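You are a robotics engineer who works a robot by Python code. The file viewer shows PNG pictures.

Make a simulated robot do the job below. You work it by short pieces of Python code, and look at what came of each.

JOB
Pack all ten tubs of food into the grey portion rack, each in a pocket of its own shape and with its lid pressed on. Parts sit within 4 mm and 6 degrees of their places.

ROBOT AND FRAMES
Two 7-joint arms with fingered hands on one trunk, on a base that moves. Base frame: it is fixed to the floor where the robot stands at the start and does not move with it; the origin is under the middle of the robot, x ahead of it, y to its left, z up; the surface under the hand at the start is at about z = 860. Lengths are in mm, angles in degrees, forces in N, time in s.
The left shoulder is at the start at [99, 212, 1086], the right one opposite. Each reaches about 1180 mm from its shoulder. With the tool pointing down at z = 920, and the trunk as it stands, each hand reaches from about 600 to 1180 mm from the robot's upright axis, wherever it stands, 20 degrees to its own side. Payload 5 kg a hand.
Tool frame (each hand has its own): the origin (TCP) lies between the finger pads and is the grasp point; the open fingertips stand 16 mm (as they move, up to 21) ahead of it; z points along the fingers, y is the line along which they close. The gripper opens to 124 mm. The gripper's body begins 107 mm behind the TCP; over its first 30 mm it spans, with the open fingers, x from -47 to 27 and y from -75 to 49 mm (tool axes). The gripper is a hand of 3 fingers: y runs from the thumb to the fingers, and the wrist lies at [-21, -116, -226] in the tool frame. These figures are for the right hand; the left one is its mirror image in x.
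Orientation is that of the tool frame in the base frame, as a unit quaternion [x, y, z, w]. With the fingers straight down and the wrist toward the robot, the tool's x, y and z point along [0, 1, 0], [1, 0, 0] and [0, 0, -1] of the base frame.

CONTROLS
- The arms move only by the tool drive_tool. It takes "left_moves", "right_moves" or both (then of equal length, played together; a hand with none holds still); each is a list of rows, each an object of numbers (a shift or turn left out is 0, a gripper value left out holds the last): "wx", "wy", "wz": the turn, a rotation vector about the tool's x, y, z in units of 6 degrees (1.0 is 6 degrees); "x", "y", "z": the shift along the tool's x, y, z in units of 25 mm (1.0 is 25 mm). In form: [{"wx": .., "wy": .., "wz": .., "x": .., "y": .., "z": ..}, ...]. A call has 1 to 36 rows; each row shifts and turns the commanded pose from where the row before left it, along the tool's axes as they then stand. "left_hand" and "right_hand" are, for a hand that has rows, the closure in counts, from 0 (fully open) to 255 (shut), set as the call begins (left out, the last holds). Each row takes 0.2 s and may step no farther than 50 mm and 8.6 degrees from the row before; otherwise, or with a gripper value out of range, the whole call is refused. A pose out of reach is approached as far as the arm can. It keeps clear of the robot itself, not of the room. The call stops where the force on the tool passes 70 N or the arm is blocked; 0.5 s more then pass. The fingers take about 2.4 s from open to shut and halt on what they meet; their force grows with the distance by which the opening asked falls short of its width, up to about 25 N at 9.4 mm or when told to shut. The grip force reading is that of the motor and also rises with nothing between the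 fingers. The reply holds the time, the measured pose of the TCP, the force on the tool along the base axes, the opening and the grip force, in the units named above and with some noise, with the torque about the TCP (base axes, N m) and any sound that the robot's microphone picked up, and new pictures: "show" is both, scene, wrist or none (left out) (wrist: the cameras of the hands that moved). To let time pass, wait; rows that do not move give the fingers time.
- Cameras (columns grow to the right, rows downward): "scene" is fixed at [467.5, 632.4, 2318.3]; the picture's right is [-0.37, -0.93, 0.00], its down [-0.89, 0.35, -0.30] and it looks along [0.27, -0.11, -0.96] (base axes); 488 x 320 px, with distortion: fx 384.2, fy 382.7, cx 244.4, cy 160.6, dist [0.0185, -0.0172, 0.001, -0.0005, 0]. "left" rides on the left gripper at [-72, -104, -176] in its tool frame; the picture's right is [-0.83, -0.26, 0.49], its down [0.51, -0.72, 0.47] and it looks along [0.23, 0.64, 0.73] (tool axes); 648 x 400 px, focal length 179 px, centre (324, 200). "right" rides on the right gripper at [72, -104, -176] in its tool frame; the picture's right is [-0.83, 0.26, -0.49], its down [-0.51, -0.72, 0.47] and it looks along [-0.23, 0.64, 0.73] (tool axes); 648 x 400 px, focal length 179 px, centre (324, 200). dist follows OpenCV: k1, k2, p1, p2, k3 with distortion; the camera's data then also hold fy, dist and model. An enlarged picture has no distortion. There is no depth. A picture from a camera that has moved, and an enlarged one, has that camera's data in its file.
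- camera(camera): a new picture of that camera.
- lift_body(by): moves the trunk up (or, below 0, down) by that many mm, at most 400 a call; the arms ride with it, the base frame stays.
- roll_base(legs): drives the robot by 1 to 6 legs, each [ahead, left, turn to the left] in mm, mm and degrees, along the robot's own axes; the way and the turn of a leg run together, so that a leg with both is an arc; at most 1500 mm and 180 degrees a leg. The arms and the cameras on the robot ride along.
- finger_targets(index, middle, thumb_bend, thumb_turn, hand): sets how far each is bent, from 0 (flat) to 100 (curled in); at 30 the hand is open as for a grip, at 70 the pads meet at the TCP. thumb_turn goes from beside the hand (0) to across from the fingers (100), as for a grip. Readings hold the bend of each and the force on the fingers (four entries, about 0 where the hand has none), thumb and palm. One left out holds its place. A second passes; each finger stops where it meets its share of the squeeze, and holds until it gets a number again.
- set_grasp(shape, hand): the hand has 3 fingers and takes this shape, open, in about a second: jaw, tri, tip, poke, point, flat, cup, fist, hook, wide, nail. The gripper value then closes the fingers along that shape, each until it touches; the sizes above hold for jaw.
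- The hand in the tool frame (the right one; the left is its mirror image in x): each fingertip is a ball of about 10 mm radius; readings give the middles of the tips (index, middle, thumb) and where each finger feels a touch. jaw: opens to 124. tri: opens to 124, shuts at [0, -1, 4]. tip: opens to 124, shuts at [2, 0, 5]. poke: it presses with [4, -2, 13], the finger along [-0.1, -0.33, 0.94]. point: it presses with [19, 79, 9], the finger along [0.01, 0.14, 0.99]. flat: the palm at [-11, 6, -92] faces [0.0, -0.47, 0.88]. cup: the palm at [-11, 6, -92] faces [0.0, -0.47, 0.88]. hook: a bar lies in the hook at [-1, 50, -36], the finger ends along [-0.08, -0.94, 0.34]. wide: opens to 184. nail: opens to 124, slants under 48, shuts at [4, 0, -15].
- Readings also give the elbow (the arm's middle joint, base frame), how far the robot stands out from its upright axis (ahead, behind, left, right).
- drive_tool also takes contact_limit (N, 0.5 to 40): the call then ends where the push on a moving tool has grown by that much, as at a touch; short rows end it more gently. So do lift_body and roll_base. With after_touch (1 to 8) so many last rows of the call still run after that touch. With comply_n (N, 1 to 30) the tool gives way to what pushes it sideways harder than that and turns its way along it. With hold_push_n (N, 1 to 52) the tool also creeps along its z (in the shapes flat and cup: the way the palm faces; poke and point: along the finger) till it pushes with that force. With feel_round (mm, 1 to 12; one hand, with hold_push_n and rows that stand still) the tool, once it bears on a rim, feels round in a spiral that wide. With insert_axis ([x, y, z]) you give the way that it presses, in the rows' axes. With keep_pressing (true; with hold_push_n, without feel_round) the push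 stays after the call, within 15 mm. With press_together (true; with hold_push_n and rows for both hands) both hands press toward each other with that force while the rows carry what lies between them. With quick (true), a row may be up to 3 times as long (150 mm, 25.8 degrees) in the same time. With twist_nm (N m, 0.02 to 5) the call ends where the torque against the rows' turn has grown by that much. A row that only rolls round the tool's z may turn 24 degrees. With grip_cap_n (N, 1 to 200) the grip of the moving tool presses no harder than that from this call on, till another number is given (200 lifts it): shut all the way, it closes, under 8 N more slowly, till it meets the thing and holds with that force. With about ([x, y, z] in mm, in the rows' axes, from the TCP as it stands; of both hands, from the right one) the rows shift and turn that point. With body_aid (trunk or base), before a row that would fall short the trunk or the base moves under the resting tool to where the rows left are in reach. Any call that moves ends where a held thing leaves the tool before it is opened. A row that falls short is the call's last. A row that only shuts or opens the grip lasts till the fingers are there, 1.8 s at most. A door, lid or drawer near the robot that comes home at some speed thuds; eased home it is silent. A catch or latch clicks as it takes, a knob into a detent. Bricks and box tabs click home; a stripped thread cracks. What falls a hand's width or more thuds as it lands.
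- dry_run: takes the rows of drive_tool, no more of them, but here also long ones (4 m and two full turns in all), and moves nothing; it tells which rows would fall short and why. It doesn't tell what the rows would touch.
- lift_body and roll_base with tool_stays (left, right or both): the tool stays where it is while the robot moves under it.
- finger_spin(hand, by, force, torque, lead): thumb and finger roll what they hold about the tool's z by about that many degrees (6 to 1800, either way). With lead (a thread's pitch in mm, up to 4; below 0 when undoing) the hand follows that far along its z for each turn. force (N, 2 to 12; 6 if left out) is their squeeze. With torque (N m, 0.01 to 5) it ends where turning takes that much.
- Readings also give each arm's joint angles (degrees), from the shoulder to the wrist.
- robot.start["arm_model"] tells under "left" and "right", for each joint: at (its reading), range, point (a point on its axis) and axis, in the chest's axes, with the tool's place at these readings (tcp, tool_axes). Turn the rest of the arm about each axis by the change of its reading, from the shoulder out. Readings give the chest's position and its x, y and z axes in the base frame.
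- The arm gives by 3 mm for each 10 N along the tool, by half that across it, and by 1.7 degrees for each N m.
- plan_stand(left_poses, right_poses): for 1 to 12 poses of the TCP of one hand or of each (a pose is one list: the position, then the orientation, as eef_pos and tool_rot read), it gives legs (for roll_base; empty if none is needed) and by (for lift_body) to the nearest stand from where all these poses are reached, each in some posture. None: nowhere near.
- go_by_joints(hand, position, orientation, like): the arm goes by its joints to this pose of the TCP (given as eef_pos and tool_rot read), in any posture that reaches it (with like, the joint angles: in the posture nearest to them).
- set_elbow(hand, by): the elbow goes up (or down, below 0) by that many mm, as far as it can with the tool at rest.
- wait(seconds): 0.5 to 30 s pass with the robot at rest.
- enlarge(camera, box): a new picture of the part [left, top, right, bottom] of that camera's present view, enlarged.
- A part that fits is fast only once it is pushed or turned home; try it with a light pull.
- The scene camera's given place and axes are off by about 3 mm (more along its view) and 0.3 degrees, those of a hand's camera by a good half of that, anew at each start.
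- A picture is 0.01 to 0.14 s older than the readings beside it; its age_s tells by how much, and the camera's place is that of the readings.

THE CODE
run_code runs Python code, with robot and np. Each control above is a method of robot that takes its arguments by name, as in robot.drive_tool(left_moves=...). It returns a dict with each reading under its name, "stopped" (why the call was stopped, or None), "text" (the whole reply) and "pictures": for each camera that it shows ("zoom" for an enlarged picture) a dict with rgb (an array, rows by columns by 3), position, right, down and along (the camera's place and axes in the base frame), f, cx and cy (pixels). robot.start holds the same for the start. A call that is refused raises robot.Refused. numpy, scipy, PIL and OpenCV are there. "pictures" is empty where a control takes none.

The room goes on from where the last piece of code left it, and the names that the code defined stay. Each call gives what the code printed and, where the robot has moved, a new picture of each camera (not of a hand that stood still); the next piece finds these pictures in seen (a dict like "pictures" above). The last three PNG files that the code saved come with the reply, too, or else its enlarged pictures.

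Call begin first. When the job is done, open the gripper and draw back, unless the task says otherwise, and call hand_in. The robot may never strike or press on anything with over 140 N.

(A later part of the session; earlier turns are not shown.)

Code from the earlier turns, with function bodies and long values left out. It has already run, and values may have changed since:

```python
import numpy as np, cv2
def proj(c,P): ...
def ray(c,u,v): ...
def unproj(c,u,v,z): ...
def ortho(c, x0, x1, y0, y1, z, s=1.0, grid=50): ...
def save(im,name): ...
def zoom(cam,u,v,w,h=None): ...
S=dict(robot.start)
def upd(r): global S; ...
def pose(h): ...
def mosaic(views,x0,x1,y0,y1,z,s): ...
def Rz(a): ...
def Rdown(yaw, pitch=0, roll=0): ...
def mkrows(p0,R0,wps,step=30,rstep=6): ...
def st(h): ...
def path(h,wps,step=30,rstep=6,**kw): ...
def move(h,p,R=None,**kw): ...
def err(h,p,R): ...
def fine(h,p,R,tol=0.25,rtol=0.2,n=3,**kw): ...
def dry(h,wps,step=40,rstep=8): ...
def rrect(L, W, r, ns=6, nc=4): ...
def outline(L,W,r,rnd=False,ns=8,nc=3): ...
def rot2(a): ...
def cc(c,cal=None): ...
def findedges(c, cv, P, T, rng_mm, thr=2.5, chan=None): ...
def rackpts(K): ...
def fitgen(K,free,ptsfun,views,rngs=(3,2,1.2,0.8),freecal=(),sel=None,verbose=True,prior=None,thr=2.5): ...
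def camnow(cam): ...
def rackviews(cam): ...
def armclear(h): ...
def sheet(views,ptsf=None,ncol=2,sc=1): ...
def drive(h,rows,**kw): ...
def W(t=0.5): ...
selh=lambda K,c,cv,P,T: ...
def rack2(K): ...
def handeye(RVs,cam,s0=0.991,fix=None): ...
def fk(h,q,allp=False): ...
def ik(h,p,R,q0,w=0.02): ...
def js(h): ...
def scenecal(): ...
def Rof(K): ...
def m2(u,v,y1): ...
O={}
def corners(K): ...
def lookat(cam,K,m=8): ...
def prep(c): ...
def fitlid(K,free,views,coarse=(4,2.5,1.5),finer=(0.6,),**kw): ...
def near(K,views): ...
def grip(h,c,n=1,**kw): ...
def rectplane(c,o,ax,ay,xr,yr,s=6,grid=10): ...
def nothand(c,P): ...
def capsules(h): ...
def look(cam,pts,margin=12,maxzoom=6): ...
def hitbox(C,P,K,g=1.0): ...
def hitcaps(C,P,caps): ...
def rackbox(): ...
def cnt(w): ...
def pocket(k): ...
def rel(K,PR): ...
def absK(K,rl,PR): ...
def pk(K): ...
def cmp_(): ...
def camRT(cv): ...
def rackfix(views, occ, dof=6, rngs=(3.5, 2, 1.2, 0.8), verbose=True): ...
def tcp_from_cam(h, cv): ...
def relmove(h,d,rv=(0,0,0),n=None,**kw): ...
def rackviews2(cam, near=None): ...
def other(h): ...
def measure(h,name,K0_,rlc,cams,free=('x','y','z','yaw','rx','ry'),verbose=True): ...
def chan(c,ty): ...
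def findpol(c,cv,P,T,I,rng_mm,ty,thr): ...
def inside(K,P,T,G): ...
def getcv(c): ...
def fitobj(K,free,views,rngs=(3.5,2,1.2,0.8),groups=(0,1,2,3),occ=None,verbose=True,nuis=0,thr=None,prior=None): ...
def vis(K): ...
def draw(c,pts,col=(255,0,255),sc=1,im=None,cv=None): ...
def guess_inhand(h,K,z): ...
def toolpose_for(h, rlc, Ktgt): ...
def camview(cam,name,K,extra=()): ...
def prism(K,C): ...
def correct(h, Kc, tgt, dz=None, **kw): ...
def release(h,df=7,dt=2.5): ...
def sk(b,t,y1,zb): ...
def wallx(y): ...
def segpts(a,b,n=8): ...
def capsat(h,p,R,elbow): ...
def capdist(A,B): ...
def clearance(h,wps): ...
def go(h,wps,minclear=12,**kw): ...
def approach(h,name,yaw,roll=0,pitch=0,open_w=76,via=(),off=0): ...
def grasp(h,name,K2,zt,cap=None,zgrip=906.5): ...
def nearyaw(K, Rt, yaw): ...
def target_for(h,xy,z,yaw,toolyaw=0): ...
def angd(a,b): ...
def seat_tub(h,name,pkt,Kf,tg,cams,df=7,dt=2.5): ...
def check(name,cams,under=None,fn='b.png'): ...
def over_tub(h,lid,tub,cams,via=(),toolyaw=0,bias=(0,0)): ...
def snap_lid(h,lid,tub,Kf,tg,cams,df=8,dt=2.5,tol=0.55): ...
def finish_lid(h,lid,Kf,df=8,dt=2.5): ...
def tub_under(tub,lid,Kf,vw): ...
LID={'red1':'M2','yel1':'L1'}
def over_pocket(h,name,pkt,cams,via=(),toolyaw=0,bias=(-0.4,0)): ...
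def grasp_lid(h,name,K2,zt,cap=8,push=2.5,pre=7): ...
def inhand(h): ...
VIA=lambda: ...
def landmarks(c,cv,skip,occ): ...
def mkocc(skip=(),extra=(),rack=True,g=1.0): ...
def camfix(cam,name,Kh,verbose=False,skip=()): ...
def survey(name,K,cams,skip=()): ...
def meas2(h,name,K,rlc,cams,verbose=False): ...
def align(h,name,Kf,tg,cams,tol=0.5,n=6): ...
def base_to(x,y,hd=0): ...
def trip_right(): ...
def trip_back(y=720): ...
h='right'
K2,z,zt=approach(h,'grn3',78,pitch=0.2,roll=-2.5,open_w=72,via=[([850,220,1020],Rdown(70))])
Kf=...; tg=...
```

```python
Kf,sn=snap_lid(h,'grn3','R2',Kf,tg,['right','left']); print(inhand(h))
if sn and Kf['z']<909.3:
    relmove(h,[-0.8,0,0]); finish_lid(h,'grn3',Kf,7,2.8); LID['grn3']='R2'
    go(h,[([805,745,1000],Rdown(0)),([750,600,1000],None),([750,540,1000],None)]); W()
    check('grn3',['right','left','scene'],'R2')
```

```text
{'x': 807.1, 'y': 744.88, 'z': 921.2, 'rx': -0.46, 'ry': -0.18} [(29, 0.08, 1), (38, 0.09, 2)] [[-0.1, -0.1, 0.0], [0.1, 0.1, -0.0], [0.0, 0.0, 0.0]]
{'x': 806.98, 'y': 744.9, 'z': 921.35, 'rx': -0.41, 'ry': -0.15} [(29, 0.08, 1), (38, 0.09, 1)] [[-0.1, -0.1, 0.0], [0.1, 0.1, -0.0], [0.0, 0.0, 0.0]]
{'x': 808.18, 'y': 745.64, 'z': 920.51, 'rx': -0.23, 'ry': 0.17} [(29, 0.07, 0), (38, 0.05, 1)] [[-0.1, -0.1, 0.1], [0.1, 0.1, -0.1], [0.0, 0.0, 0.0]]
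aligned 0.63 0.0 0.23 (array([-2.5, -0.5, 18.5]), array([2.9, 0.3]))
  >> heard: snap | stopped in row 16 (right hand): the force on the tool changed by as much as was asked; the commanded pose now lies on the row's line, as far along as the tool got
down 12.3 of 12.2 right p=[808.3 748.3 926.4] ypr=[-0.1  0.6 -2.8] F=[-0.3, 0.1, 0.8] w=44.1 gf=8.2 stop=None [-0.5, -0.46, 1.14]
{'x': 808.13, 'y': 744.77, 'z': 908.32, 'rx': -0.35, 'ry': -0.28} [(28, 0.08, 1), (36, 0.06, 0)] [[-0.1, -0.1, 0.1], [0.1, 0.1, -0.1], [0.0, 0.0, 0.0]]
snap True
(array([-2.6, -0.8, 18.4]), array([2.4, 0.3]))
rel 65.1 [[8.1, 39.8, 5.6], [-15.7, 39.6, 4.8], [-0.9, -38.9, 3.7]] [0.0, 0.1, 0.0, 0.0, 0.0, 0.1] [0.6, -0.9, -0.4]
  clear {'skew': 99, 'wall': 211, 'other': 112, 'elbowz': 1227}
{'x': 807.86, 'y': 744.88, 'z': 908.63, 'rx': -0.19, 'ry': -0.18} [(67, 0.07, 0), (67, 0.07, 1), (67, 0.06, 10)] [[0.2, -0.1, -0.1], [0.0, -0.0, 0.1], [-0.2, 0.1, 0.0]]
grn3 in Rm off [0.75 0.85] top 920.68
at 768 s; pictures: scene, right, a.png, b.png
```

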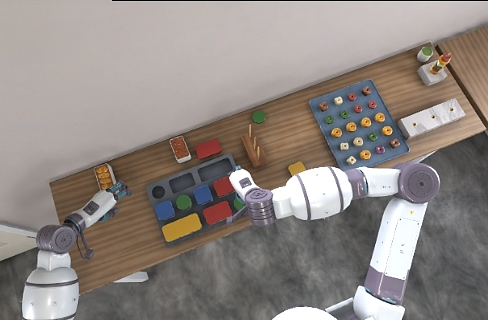

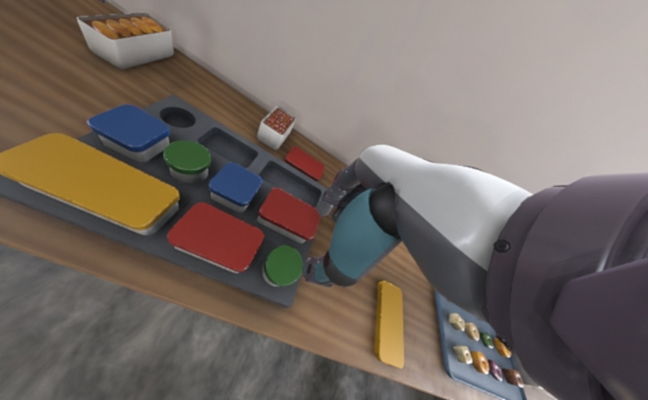

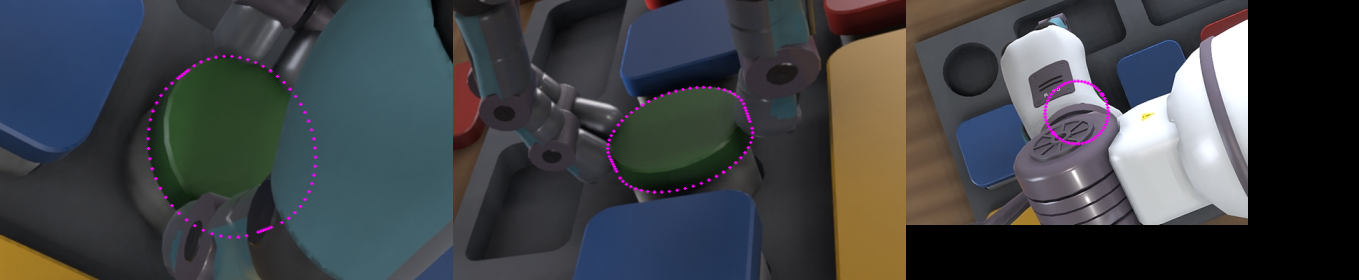

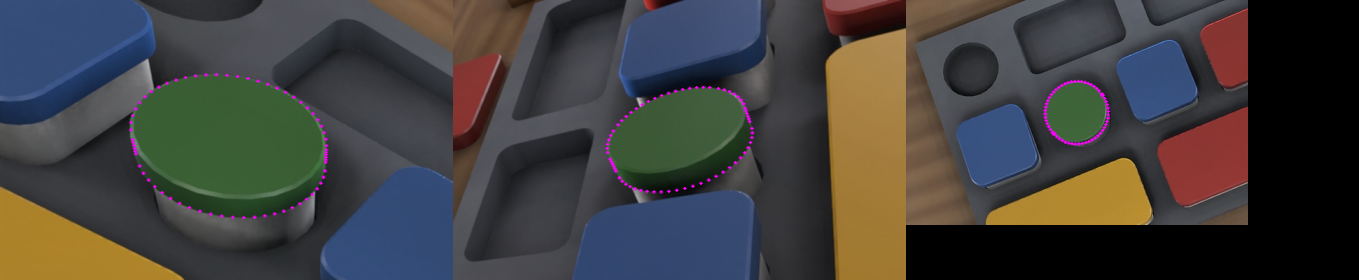

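```python
for l,t in LID.items(): O[t].update(x=O[l]['x'],y=O[l]['y'])
go('right',[([720,300,1030],Rdown(20,-5))])
base_to(90,700)
go('right',[([740,410,1010],Rdown(28,-12))])
h='left'
K2,z,zt=approach(h,'M1',O['M1']['yaw']-180,roll=6,open_w=72,via=[([900,850,1020],Rdown(-70,0,3))]); js(h)
grasp(h,'M1',K2,zt,cap=13,zgrip=905); print(inhand(h))
```

```text
clear {'skew': 60, 'wall': 275, 'other': 363, 'elbowz': 1136}
base [96.2, 701.2, -0.4] None
  clear {'skew': 65, 'wall': 291, 'other': 558, 'elbowz': 1119}
  clear {'skew': 193, 'wall': 26, 'other': 267, 'elbowz': 1100}
{'x': 1018.45, 'y': 691.09, 'yaw': 91.6} [(62, 0.04, 9)] 
left p=[1015.9  691.6  944. ] ypr=[-88.4   0.    6.2] F=[-0.2, 0.2, 0.4] w=70.6 gf=0.1 stop=None elbow [654.0, 1060.7, 1110.0]
left p=[1015.9  691.6  944. ] ypr=[-88.4   0.    6.2] F=[-0.2, 0.2, 0.4] w=70.6 gf=0.1 stop=None [129.3, 22.6, -83.9, 62.3, 113.9, -69.3, -53.3] [654.0, 1060.7, 1110.0]
left p=[1016.8  691.6  905.1] ypr=[-88.4   0.    6. ] F=[0.0, 0.0, 0.7] w=48.6 gf=13.2 stop=None [[-9.8, 33.0, 5.2], [16.4, 32.6, 5.5], [-0.3, -36.2, 3.1]] [8.1, 4.1, 0.0, 0.0, 11.7, 0.1]
{'x': 1020.0, 'y': 693.88, 'yaw': 91.94} [(51, 0.03, 0)] 
lifted [-0.09, -0.05, -2.32] [7.6, 4.1, 0.0, 0.0, 11.7, 0.0] 48.3
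(array([-2.1, -1.8, 45.3]), array([-6. , -0.1]))
at 786 s; pictures: scene, right, left, a.png
```

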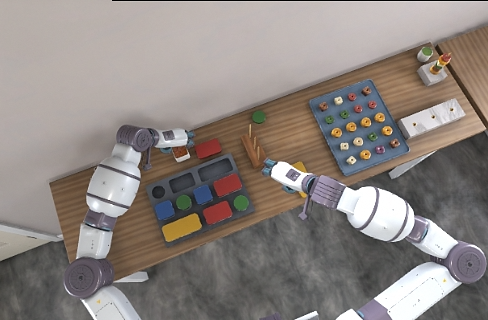

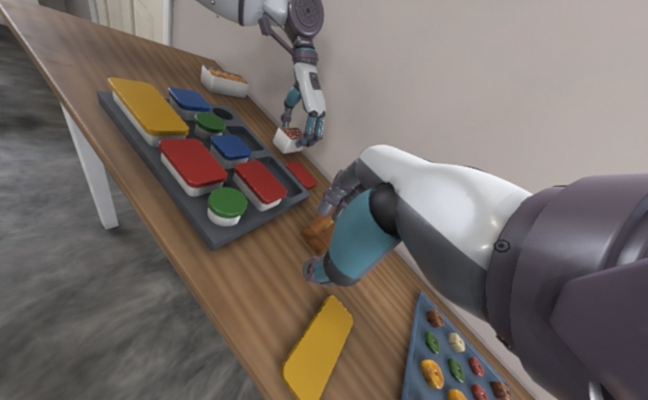

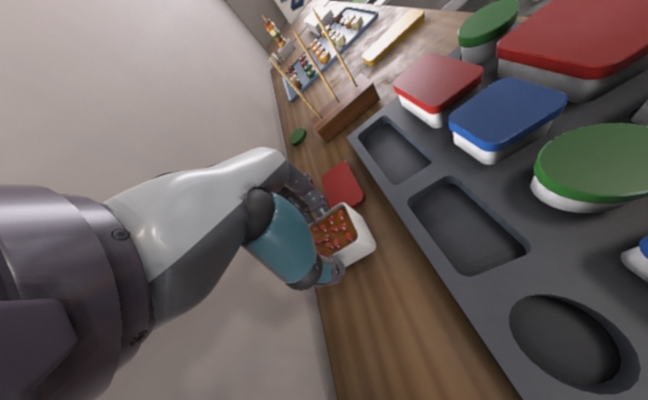

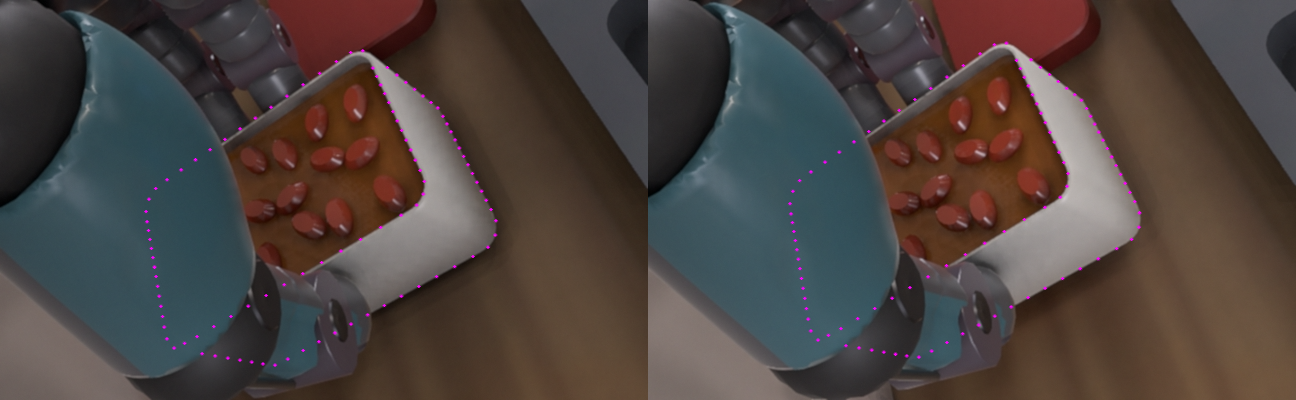

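```python
Kf,tg=over_pocket(h,'M1','Mf',['left','right'],via=[(np.r_[pose(h)[0][:2],1000],None),([930,715,1000],Rdown(-70,0,6))],bias=(0.3,0)); print(inhand(h))
seat_tub(h,'M1','Mf',Kf,tg,['left','right'],df=7,dt=2.6)
go(h,[([890,728,1000],Rdown(0)),([860,880,1000],Rdown(-30,-5))]); W()
check('M1',['left','right','scene'])
```

```text
clear {'skew': 200, 'wall': 29, 'other': 167, 'elbowz': 1122}
left p=[890.9 725.4 939.6] ypr=[ 0.7 -0.3  5.9] F=[-0.4, -0.3, -3.5] w=47.9 gf=13.4 stop=None [147.1, 30.7, -106.5, 105.8, 67.7, -76.3, 78.4] [601.6, 1125.4, 1229.0]
{'x': 889.23, 'y': 727.63, 'z': 892.69, 'yaw': -178.66, 'rx': 1.03, 'ry': 0.18} [(51, 0.03, 1), (65, 0.11, 15), (5, 0.02, 0)] [[-0.2, 0.0, 0.1], [0.1, 0.2, -0.1], [0.0, -0.2, 0.0]]
{'x': 889.5277050255384, 'y': 728.664133103226, 'z': 892.6, 'yaw': 181.12}
(array([-2.8, -2. , 45.3]), array([-6.9,  0. ]))
{'x': 889.15, 'y': 728.66, 'z': 892.16, 'yaw': -178.65, 'rx': -0.18, 'ry': -0.4} [(51, 0.04, 2), (64, 0.09, 9)] [[-0.1, -0.1, 0.1], [0.1, 0.1, -0.1], [0.0, 0.0, 0.0]]
aligned 0.37 0.19 0.4 (array([-3. , -2. , 45.3]), array([-6.9, -0.1]))
  >> stopped in row 15 (left hand): the force on the tool changed by as much as was asked; the commanded pose now lies on the row's line, as far along as the tool got
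down 26.4 of 24.1 left p=[891.5 727.2 912.6] ypr=[0.8 0.4 7.3] F=[0.0, -0.2, -2.0] w=47.6 gf=13.0 stop=None [0.01, -0.41, -2.02]
force [-0.35, -0.11, 0.31]
rel 69.1 [[-8.8, 43.7, 4.6], [15.8, 44.0, 4.8], [1.7, -40.1, 2.5]] [0.0, 0.0, 0.0, 0.1, 0.1, 0.0] [-0.1, 0.6, 0.3]
  clear {'skew': 228, 'wall': 124, 'other': 179, 'elbowz': 1178}
{'x': 889.8, 'y': 729.67, 'z': 867.52, 'yaw': -179.35, 'rx': 0.02, 'ry': -0.16} [(68, 0.06, 0), (67, 0.06, 0), (56, 0.03, 0)] [[-0.1, 0.1, 0.4], [-0.2, -0.2, -0.4], [0.3, 0.1, 0.1]]
M1 in Mf off [0.58 1.01] top 916.52
at 805 s; pictures: scene, left, a.png, b.png
```

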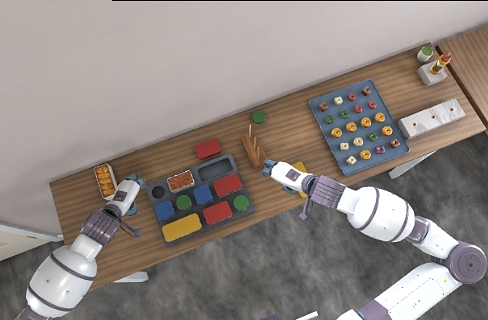

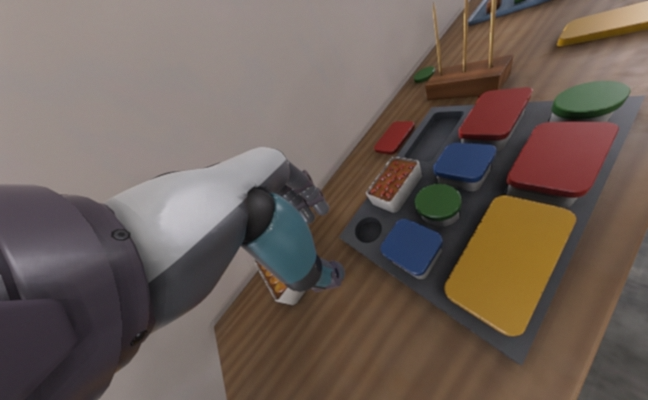

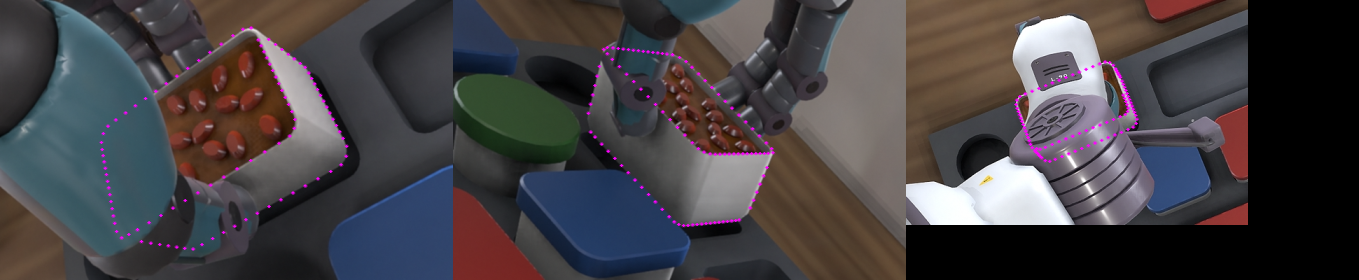

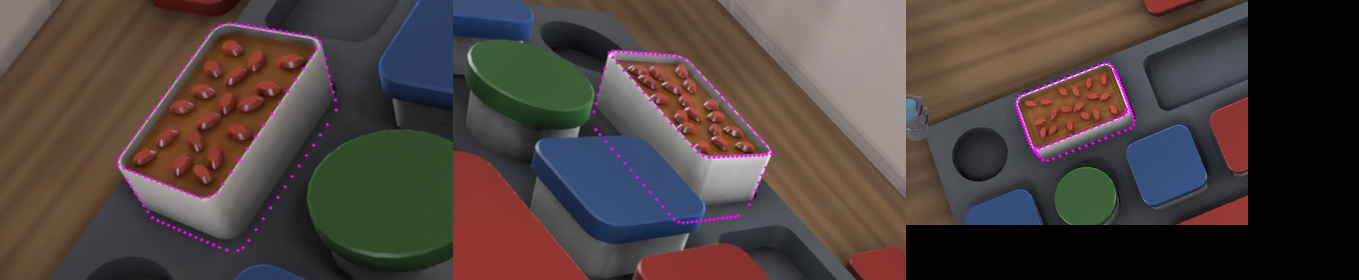

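```python
K2,z,zt=approach(h,'red2',O['red2']['yaw']-90,pitch=0.2,open_w=116,via=[([940,700,1010],Rdown(-75))],off=-1.2); js(h)
grasp_lid(h,'red2',K2,zt,pre=45); print(inhand(h))
```

```text
clear {'skew': 72, 'wall': 32, 'other': 183, 'elbowz': 1102}
{'x': 989.97, 'y': 589.62, 'yaw': 0.2} [(30, 0.05, 1)] 
left p=[986.5 588.4 908.8] ypr=[-90.3   0.5  -0.2] F=[0.0, 0.1, 0.5] w=116.4 gf=0.0 stop=None elbow [671.2, 986.6, 1108.1]
left p=[986.5 588.4 908.8] ypr=[-90.3   0.5  -0.2] F=[0.0, 0.1, 0.5] w=116.4 gf=0.0 stop=None [129.2, 13.6, -88.5, 57.9, 118.7, -68.4, -50.1] [671.2, 986.6, 1108.1]
pre [[-7.8, 61.3, 4.4], [15.6, 62.8, 4.9], [0.1, -63.9, 4.3]] [0.0, 0.1, 0.1, 0.0, 0.0, 0.1] [986.3 588.4 878.6]
  >> stopped in row 5 (left hand): the force on the tool changed by as much as was asked; the commanded pose now lies on the row's line, as far along as the tool got
touch left p=[988.2 588.2 876.3] ypr=[-90.3   0.3  -0.2] F=[-0.1, -0.3, 0.7] w=106.3 gf=0.1 stop=stopped in row 5 (left hand): the force on the tool changed by as much as was asked; the commanded pose now lies on the row's line, as far along as the tool got [0.0, 0.4, 0.1, 0.0, 0.0, 0.0]
push left p=[988.2 588.  875.9] ypr=[-90.2   0.1  -0.2] F=[1.3, -0.3, 1.9] w=106.0 gf=0.0 stop=None [0.1, 1.9, 0.1, 0.0, 0.0, 0.1]
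left p=[987.9 588.  876. ] ypr=[-90.5  -0.   -0.2] F=[-1.4, -0.2, 1.8] w=96.7 gf=8.0 stop=None [[-9.5, 57.2, 5.3], [15.5, 56.7, 4.6], [0.3, -57.1, 3.6]] [3.6, 4.8, 0.0, 0.0, 6.3, 0.0]
{'x': 988.54, 'y': 588.28, 'yaw': 0.37} [(20, 0.06, 3)] 
lifted [-0.1, 0.25, -0.1] [3.6, 2.8, 0.0, 0.0, 6.3, 0.0] 96.7 [[-9.5, 57.2, 5.3], [15.5, 56.7, 4.6], [0.3, -57.1, 3.6]]
(array([ 3.3, -0.8, 14.3]), array([ 0.2, -0.1]))
at 822 s; pictures: scene, left, a.png
```

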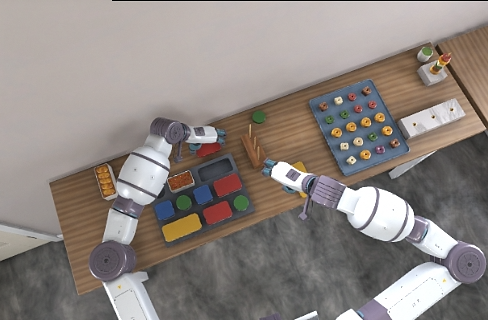

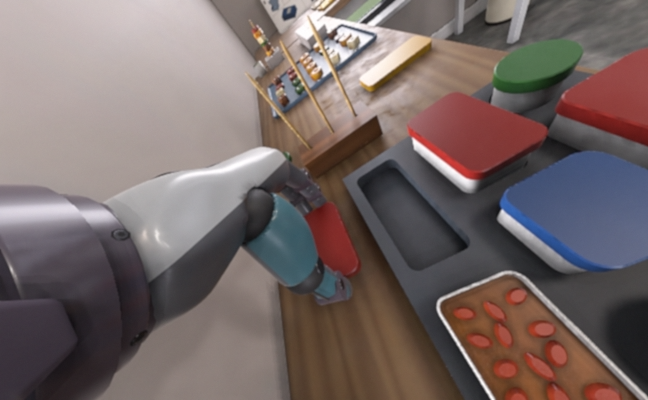

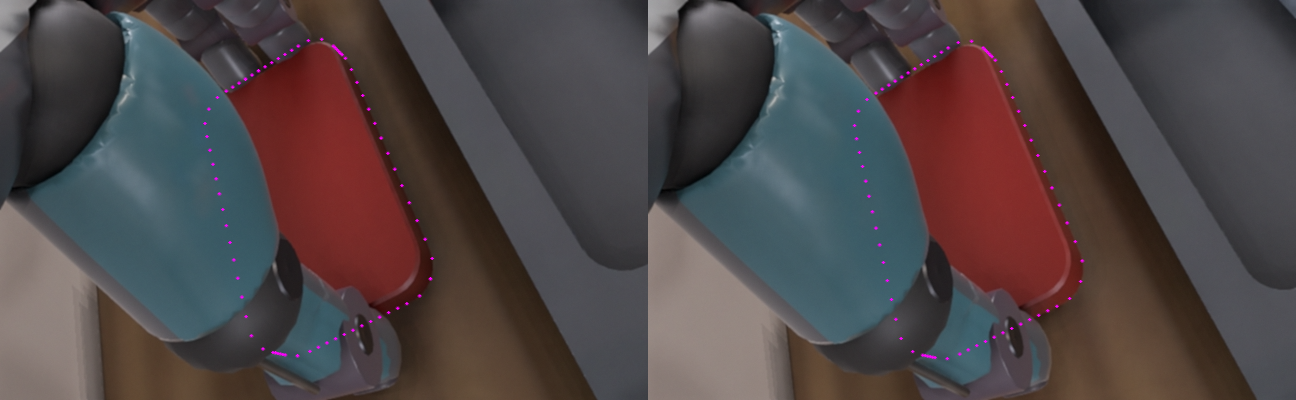

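```python
Kf,tg=over_tub(h,'red2','M1',['left','right'],via=[(np.r_[pose(h)[0][:2],980],None)],toolyaw=-89); print(inhand(h),S[h+'_grip_width'])
```

```text
clear {'skew': 80, 'wall': 32, 'other': 179, 'elbowz': 1111}
left p=[885.9 728.3 943. ] ypr=[-90.2  -0.2   0. ] F=[-0.2, -0.6, 0.8] w=96.7 gf=7.7 stop=None [130.1, 36.1, -86.2, 86.7, 117.2, -67.8, -42.6] [603.6, 1166.5, 1118.5]
{'x': 889.28, 'y': 727.97, 'z': 926.45, 'yaw': 0.37, 'rx': 0.26, 'ry': -0.74} [(21, 0.04, 0), (39, 0.08, 0), (26, 0.05, 7)] [[-0.2, -0.2, 0.0], [0.1, -0.1, -0.1], [0.2, 0.3, 0.1]]
{'x': 889.803136799097, 'y': 729.6732502405149, 'z': 928.1, 'yaw': 0.6456559126343677}
(array([ 3.9,  0. , 16.5]), array([ 1.1, -0.6])) 96.7
at 825 s; pictures: scene, left, b.png
```

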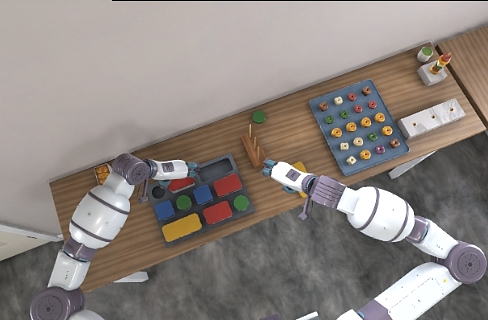

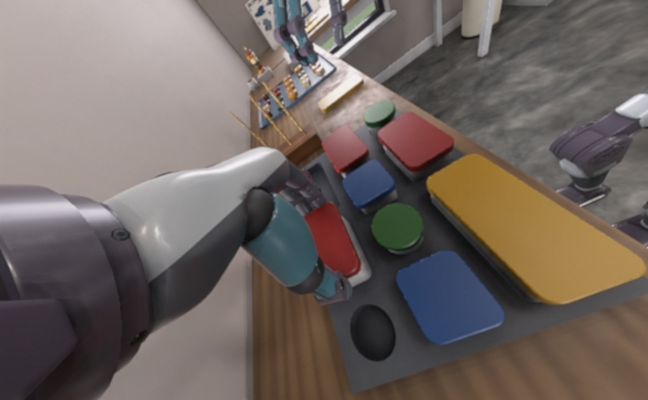

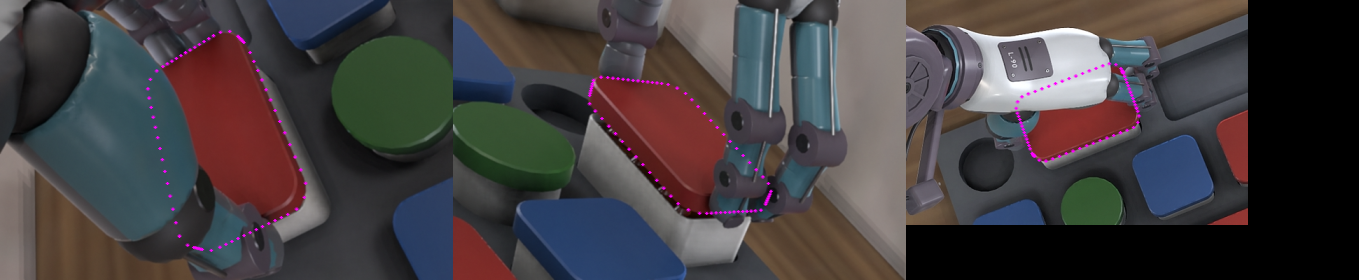

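```python
Kf,sn=snap_lid(h,'red2','M1',Kf,tg,['left','right']); print(inhand(h))
if sn and Kf['z']<909.3:
    finish_lid(h,'red2',Kf,6,5); LID['red2']='M1'
    go(h,[([888,728,1000],None),([860,900,1000],Rdown(-45,-5))]); W()
    check('red2',['left','right','scene'],'M1'); O['M1'].update(x=O['red2']['x'],y=O['red2']['y'])
    K2,z,zt=approach(h,'L2',O['L2']['yaw']-180,roll=2,open_w=74); js(h)
```

```text
{'x': 890.15, 'y': 730.54, 'z': 920.97, 'yaw': 0.79, 'rx': 0.03, 'ry': -0.14} [(22, 0.03, 0), (41, 0.05, 1), (26, 0.07, 9)] [[-0.2, -0.2, -0.0], [0.1, -0.1, -0.1], [0.1, 0.3, 0.1]]
{'x': 890.1, 'y': 730.48, 'z': 921.01, 'yaw': 0.78, 'rx': 0.05, 'ry': -0.15} [(22, 0.03, 0), (41, 0.06, 1), (26, 0.04, 9)] [[-0.2, -0.2, -0.0], [0.1, -0.1, -0.1], [0.1, 0.3, 0.1]]
{'x': 889.67, 'y': 729.31, 'z': 921.06, 'yaw': 0.76, 'rx': -0.06, 'ry': 0.06} [(20, 0.04, 0), (42, 0.03, 2), (25, 0.07, 4)] [[-0.3, -0.3, 0.0], [0.1, -0.2, -0.1], [0.1, 0.5, 0.1]]
aligned 0.39 0.1 0.06 (array([ 3.8,  0.3, 16.4]), array([ 1. , -0.8]))
  >> heard: snap | stopped in row 18 (left hand): the force on the tool changed by as much as was asked; the commanded pose now lies on the row's line, as far along as the tool got
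down 12.9 of 12.8 left p=[885.1 728.8 925.1] ypr=[-89.9  -0.6  -0.8] F=[0.0, 0.5, 1.5] w=96.6 gf=8.3 stop=None [0.78, 0.64, 1.67]
{'x': 889.9, 'y': 729.18, 'z': 908.26, 'yaw': 0.69, 'rx': -0.05, 'ry': 0.34} [(21, 0.03, 0), (39, 0.04, 3), (24, 0.08, 4)] [[-0.2, -0.3, 0.1], [0.1, -0.3, -0.2], [0.1, 0.6, 0.1]]
snap True
(array([ 4.1,  0.2, 15.9]), array([ 0.7, -0.7]))
rel 112.9 [[-8.7, 63.3, 5.5], [14.9, 65.5, 5.4], [2.8, -64.1, 5.0]] [0.1, 0.0, 0.0, 0.1, 0.1, 0.0] [0.4, -0.7, -0.7]
  clear {'skew': 208, 'wall': 127, 'other': 210, 'elbowz': 1126}
{'x': 890.11, 'y': 729.64, 'z': 907.64, 'yaw': 0.62, 'rx': -0.08, 'ry': 0.34} [(72, 0.05, 1), (72, 0.04, 2), (72, 0.16, 7)] [[-0.1, 0.6, 0.1], [-0.1, -0.6, -0.5], [0.2, -0.0, 0.4]]
red2 in Mf off [0.88 0.97] top 919.69
  clear {'skew': 423, 'wall': 27, 'other': 417, 'elbowz': 1107}
{'x': 996.09, 'y': 993.67, 'yaw': 91.08} [(48, 0.03, 9)] 
left p=[997.1 993.2 944.7] ypr=[-89.   -0.    1.9] F=[0.0, 0.5, 0.2] w=73.7 gf=0.1 stop=None elbow [578.9, 1202.5, 1111.9]
left p=[997.1 993.2 944.7] ypr=[-89.   -0.    1.9] F=[0.0, 0.5, 0.2] w=73.7 gf=0.1 stop=None [129.9, 41.6, -84.8, 58.1, 122.7, -84.4, -72.0] [578.9, 1202.5, 1111.9]
at 844 s; pictures: scene, left, a.png, b.png
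```

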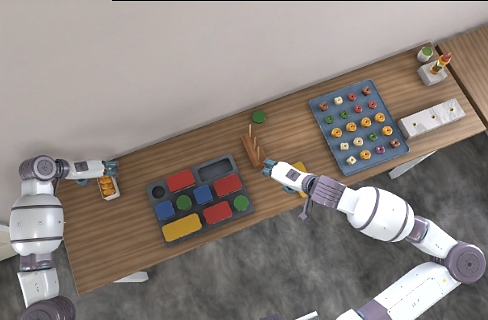

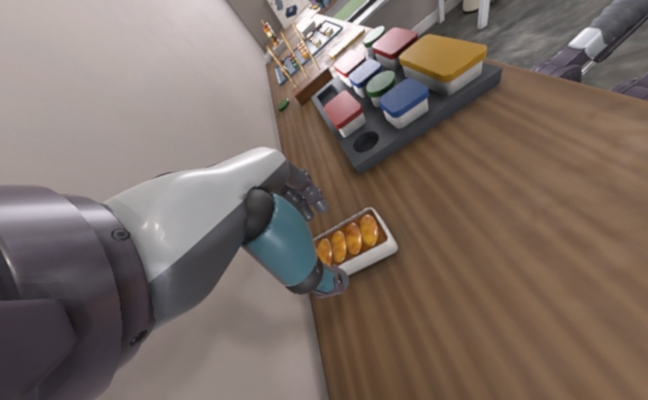

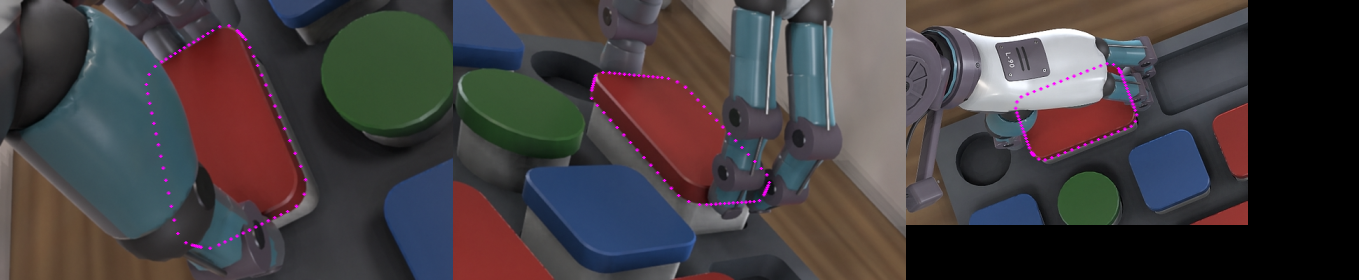

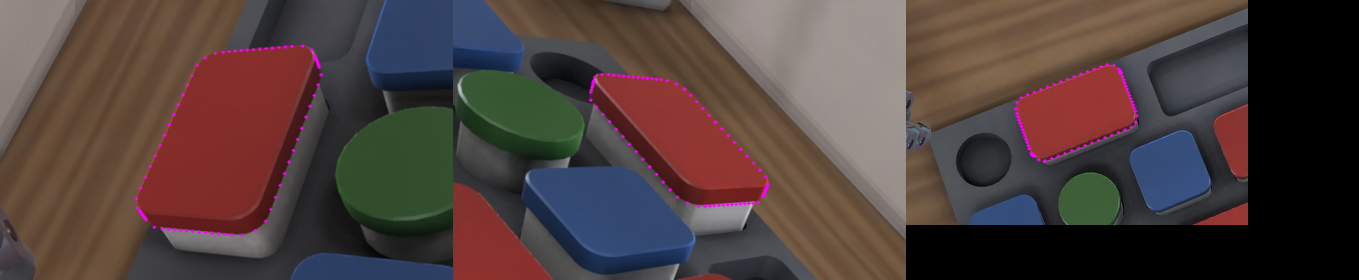

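```python
go('right',[([735,270,1010],Rdown(25,-12))])
grasp(h,'L2',K2,zt,cap=15,zgrip=906); print(inhand(h))
Kf,tg=over_pocket(h,'L2','Lf',['left','right'],via=[(np.r_[pose(h)[0][:2],1000],None),([900,850,1000],Rdown(-30,0,2))],bias=(0.3,0)); print(inhand(h))
seat_tub(h,'L2','Lf',Kf,tg,['left','right'],df=7,dt=2.2)
go(h,[([892,595,1000],Rdown(0)),([860,800,1000],Rdown(-30,-5))]); W()
check('L2',['left','right','scene'])
```

```text
clear {'skew': 76, 'wall': 292, 'other': 538, 'elbowz': 1089}
left p=[996.3 991.1 905.2] ypr=[-89.   -0.    1.9] F=[0.4, -0.3, -0.2] w=48.7 gf=14.8 stop=None [[-8.9, 32.2, 5.4], [16.4, 33.2, 5.1], [-0.1, -37.1, 3.2]] [8.8, 5.6, 0.0, 0.0, 14.2, 0.0]
{'x': 998.25, 'y': 993.62, 'yaw': 91.1} [(45, 0.03, 4)] 
lifted [0.19, 0.54, -2.28] [8.7, 5.5, 0.0, 0.0, 14.1, 0.0] 48.3
(array([-0.4, -2.4, 45. ]), array([-1.8, -0.1]))
  clear {'skew': 84, 'wall': 28, 'other': 187, 'elbowz': 1118}
left p=[896.4 592.  939.3] ypr=[ 0.8 -0.   1.8] F=[0.3, 0.2, -1.9] w=48.2 gf=15.2 stop=None [143.7, 17.8, -102.4, 97.2, 68.3, -77.1, 84.2] [644.2, 1021.9, 1220.4]
{'x': 893.4, 'y': 593.29, 'z': 892.26, 'yaw': -179.01, 'rx': 0.46, 'ry': -0.16} [(49, 0.07, 0), (69, 0.12, 17), (12, 0.04, 0)] [[-0.1, -0.0, 0.2], [0.0, 0.1, -0.2], [0.0, -0.1, 0.0]]
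{'x': 892.2898005128782, 'y': 592.7433790359859, 'z': 892.6, 'yaw': 181.12}
(array([-0.8, -2.6, 45.7]), array([-2.5, -0.3]))
{'x': 891.95, 'y': 593.41, 'z': 892.52, 'yaw': -179.03, 'rx': -0.23, 'ry': 0.11} [(49, 0.06, 0), (69, 0.13, 17), (13, 0.03, 0)] [[-0.1, -0.0, 0.2], [0.0, 0.1, -0.3], [0.0, -0.1, 0.0]]
{'x': 891.84, 'y': 592.44, 'z': 892.54, 'yaw': -179.0, 'rx': -0.28, 'ry': 0.08} [(49, 0.06, 0), (69, 0.13, 17), (14, 0.03, 0)] [[-0.1, -0.1, 0.3], [0.0, 0.1, -0.3], [0.0, -0.1, 0.0]]
aligned 0.54 0.13 0.28 (array([-0.8, -2.5, 45.8]), array([-2.5, -0.3]))
  >> stopped in row 15 (left hand): the force on the tool changed by as much as was asked; the commanded pose now lies on the row's line, as far along as the tool got
down 25.2 of 24.4 left p=[895.  592.4 913.9] ypr=[ 0.8 -0.5  2.6] F=[-0.5, 0.1, -0.6] w=47.6 gf=14.5 stop=None [-0.06, -0.01, -1.67]
force [0.12, 0.13, 1.78]
rel 68.8 [[-6.8, 42.7, 4.8], [16.0, 44.5, 4.8], [1.2, -40.2, 3.8]] [0.0, 0.0, 0.1, 0.0, 2.7, 0.0] [1.4, -0.8, 2.3]
  clear {'skew': 134, 'wall': 125, 'other': 194, 'elbowz': 1185}
{'x': 892.53, 'y': 592.66, 'z': 867.22, 'yaw': -178.69, 'rx': 0.05, 'ry': -0.28} [(68, 0.04, 0), (66, 0.04, 0), (67, 0.04, 0)] [[-0.1, 0.1, 0.1], [-0.2, -0.0, -0.3], [0.3, -0.1, 0.1]]
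L2 in Lf off [ 0.54 -0.08] top 916.22
at 874 s; pictures: scene, right, left, a.png, b.png
```

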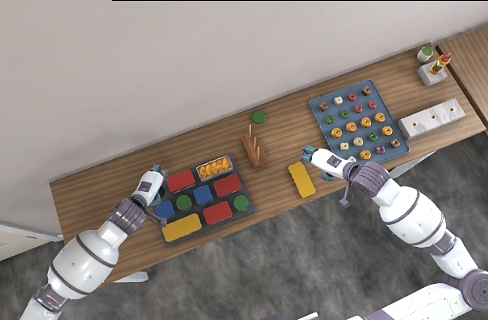

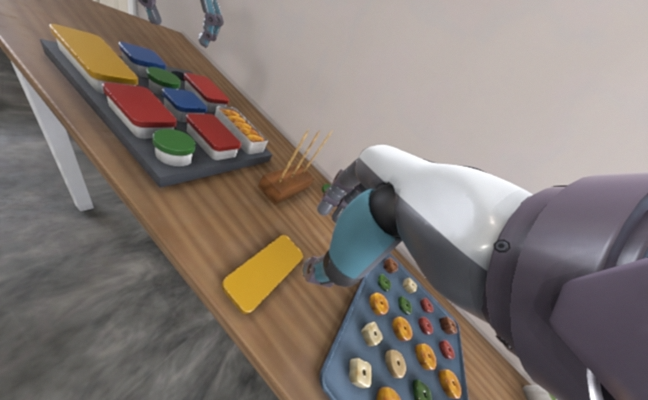

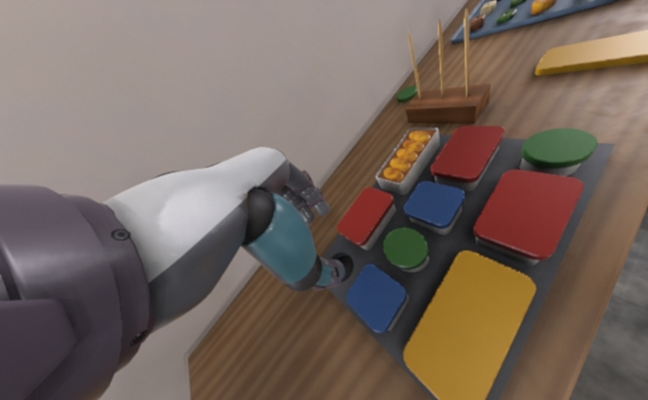

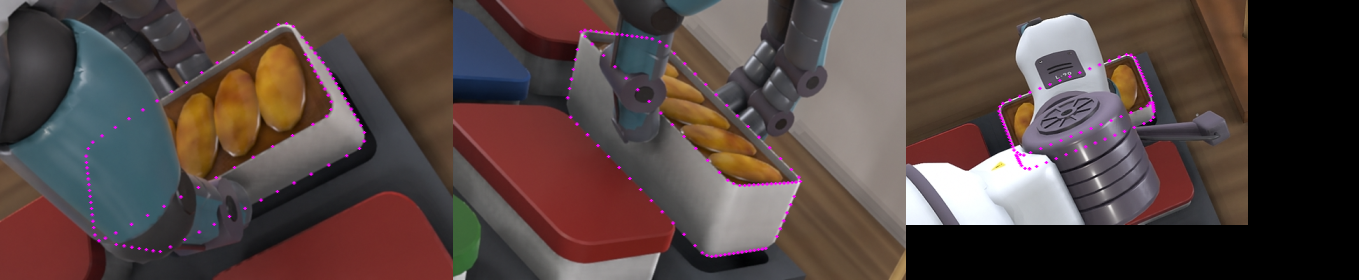

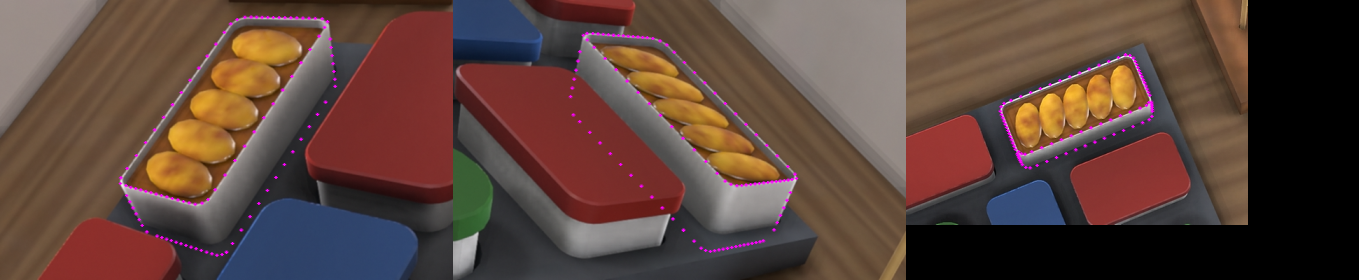

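```python
go('left',[([880,930,1000],Rdown(-55,-20))])
h='right'
K2,z,zt=approach(h,'yel2',O['yel2']['yaw'],pitch=0.2,roll=-0.8,open_w=78); js(h)
grasp_lid(h,'yel2',K2,zt,cap=8.5); print(inhand(h))
Kf,tg=over_tub(h,'yel2','L2',['right','left'],via=[(np.r_[pose(h)[0][:2],985],None),([750,320,985],Rdown(0)),([755,595,985],None)]); print(inhand(h),S[h+'_grip_width'])
```

```text
clear {'skew': 352, 'wall': 155, 'other': 487, 'elbowz': 1107}
  clear {'skew': 116, 'wall': 291, 'other': 522, 'elbowz': 1095}
{'x': 738.18, 'y': 292.92, 'yaw': 90.56} [(37, 0.05, 0)] 
right p=[734.7 293.3 908.5] ypr=[90.9  0.  -0.9] F=[0.8, -0.5, -0.3] w=75.9 gf=0.0 stop=None elbow [335.1, 32.4, 1098.7]
right p=[734.7 293.3 908.5] ypr=[90.9  0.  -0.9] F=[0.8, -0.5, -0.3] w=75.9 gf=0.0 stop=None [126.6, 76.4, -86.2, 100.6, 124.9, -79.3, -69.1] [335.1, 32.4, 1098.7]
pre [[7.8, 42.6, 4.9], [-16.4, 44.0, 4.8], [0.1, -44.5, 4.6]] [0.1, 0.0, 0.1, 0.1, 0.0, 0.0] [733.3 293.7 879.6]
  >> stopped in row 5 (right hand): the force on the tool changed by as much as was asked; the commanded pose now lies on the row's line, as far along as the tool got
touch right p=[733.5 292.8 876.6] ypr=[90.9  0.  -0.9] F=[0.2, -0.4, 0.8] w=67.5 gf=0.0 stop=stopped in row 5 (right hand): the force on the tool changed by as much as was asked; the commanded pose now lies on the row's line, as far along as the tool got [0.4, 0.0, 0.0, 0.1, 0.1, 0.0]
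push right p=[733.1 293.2 876.9] ypr=[90.9 -0.2 -0.9] F=[-0.8, -0.5, 2.8] w=67.4 gf=0.1 stop=None [3.2, 0.0, 0.0, 0.0, 0.0, 0.1]
right p=[734.2 293.2 875.8] ypr=[90.7 -0.1 -1. ] F=[0.5, 1.3, 2.3] w=54.9 gf=8.9 stop=None [[8.4, 36.8, 5.2], [-16.5, 37.6, 4.8], [0.0, -39.3, 4.0]] [7.2, 3.0, 0.0, 0.1, 8.0, 0.0]
{'x': 737.91, 'y': 292.44, 'yaw': 90.61} [(32, 0.04, 0)] 
lifted [-0.11, -0.12, -0.07] [5.3, 2.7, 0.0, 0.0, 8.0, 0.1] 54.6 [[9.3, 35.9, 5.0], [-16.5, 37.6, 4.8], [0.0, -39.3, 4.0]]
(array([-2.4, -0.1, 17.3]), array([ 1., -0.]))
  clear {'skew': 45, 'wall': 128, 'other': 209, 'elbowz': 1101}
right p=[891.7 593.5 944.2] ypr=[ 1.6  0.1 -1.2] F=[-0.4, 0.3, 0.2] w=53.8 gf=8.4 stop=None [131.8, 42.9, -86.8, 108.8, 62.3, -80.3, 65.4] [563.6, 187.1, 1126.7]
{'x': 891.79, 'y': 591.42, 'z': 925.72, 'yaw': 1.48, 'rx': -0.12, 'ry': -0.53} [(32, 0.05, 0), (51, 0.05, 0), (24, 0.07, 0)] [[-0.1, 0.0, -0.1], [-0.2, -0.0, 0.1], [0.3, -0.0, 0.1]]
{'x': 892.527775049839, 'y': 592.6597720851078, 'z': 928.1, 'yaw': 1.3093271877865504}
(array([-2.1, -0.2, 18.3]), array([1.3, 0.6])) 53.8
at 901 s; pictures: scene, right, left, a.png, b.png
```

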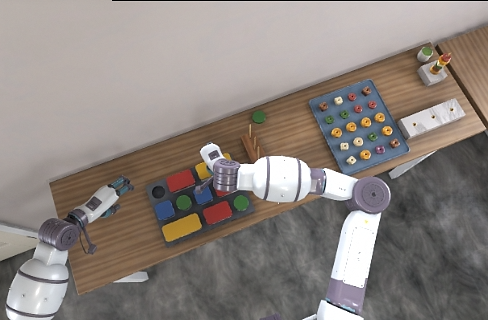

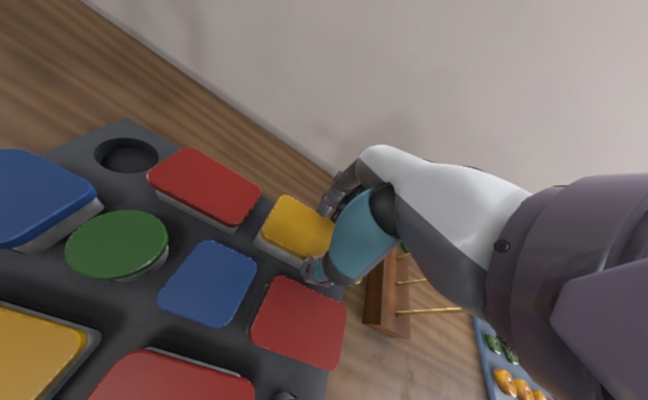

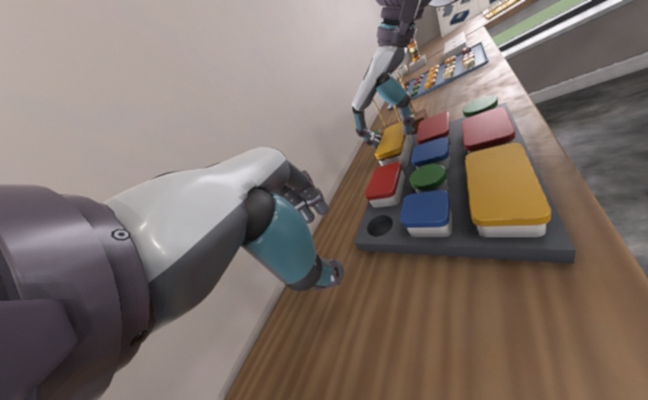

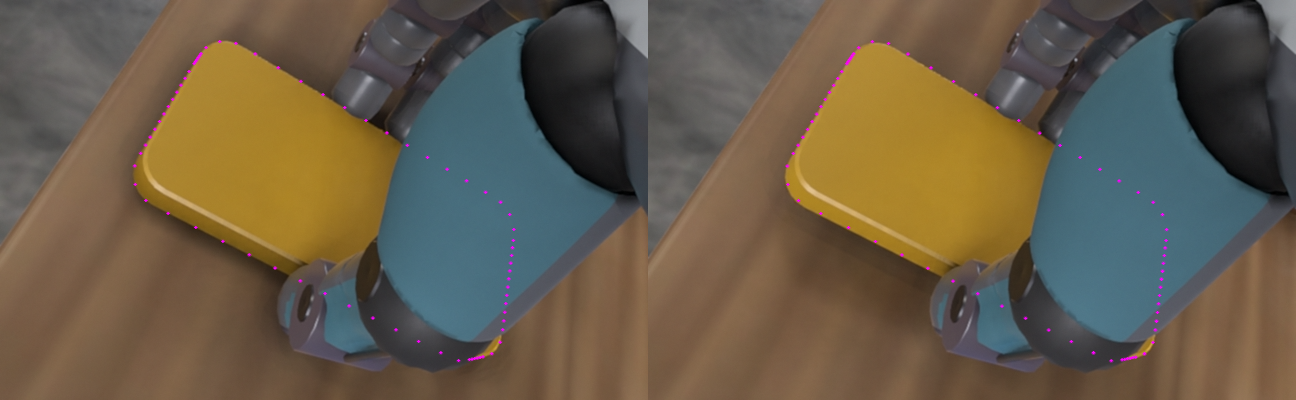

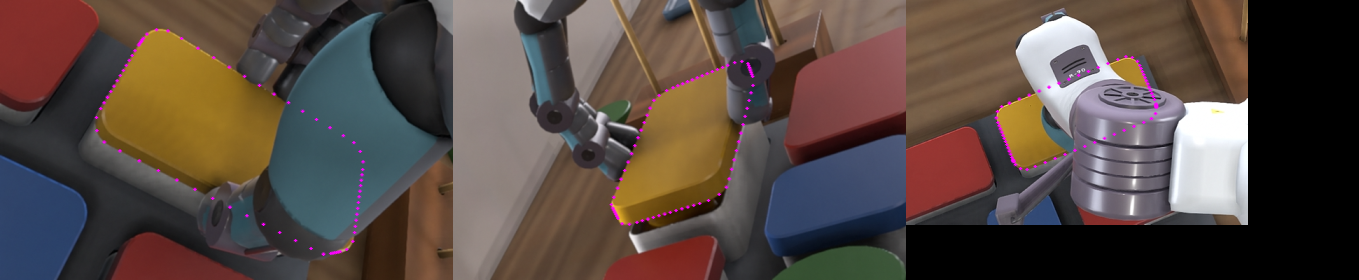

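```python
Kf,sn=snap_lid(h,'yel2','L2',Kf,tg,['right','left']); print(inhand(h))
if sn and Kf['z']<909.3:
    finish_lid(h,'yel2',Kf,7,2.0); LID['yel2']='L2'
    go(h,[([890,595,1000],Rdown(0)),([755,595,1000],None),([750,480,1000],None)]); W()
    check('yel2',['right','left','scene'],'L2')
```

```text
{'x': 892.13, 'y': 593.14, 'z': 921.41, 'yaw': 1.43, 'rx': 0.04, 'ry': -0.0} [(32, 0.07, 0), (52, 0.06, 0), (24, 0.07, 0)] [[-0.1, 0.0, -0.1], [-0.2, 0.0, 0.1], [0.3, -0.0, 0.1]]
aligned 0.63 0.14 0.04 (array([-2. , -0.2, 18.4]), array([1.2, 0.5]))
  >> heard: snap | stopped in row 19 (right hand): the force on the tool changed by as much as was asked; the commanded pose now lies on the row's line, as far along as the tool got
down 15.2 of 13.1 right p=[892.  596.2 925.4] ypr=[ 1.5  0.4 -1. ] F=[0.2, 0.2, 2.5] w=55.0 gf=8.3 stop=None [0.87, -0.42, 1.87]
{'x': 892.64, 'y': 592.77, 'z': 907.77, 'yaw': 1.27, 'rx': -0.12, 'ry': 0.28} [(32, 0.06, 0), (38, 0.05, 0), (24, 0.1, 1)] [[-0.1, 0.1, -0.1], [-0.1, -0.1, -0.0], [0.2, -0.1, 0.1]]
snap True
(array([-2.3,  0. , 17.3]), array([1. , 0.4]))
rel 72.6 [[9.0, 45.3, 5.0], [-16.4, 46.3, 3.5], [0.0, -40.7, 3.6]] [0.1, 0.0, 0.1, 0.1, 0.3, 0.0] [0.4, 0.2, -1.0]
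  clear {'skew': 53, 'wall': 124, 'other': 232, 'elbowz': 1131}
{'x': 892.49, 'y': 592.94, 'z': 907.51, 'yaw': 1.08, 'rx': -0.06, 'ry': 0.37} [(72, 0.03, 0), (56, 0.03, 1), (71, 0.18, 13)] [[-0.1, -0.1, -0.1], [-0.1, 0.1, -0.4], [0.2, -0.0, 0.5]]
yel2 in Lf off [0.5 0.2] top 919.56
at 913 s; pictures: scene, right, a.png, b.png
```

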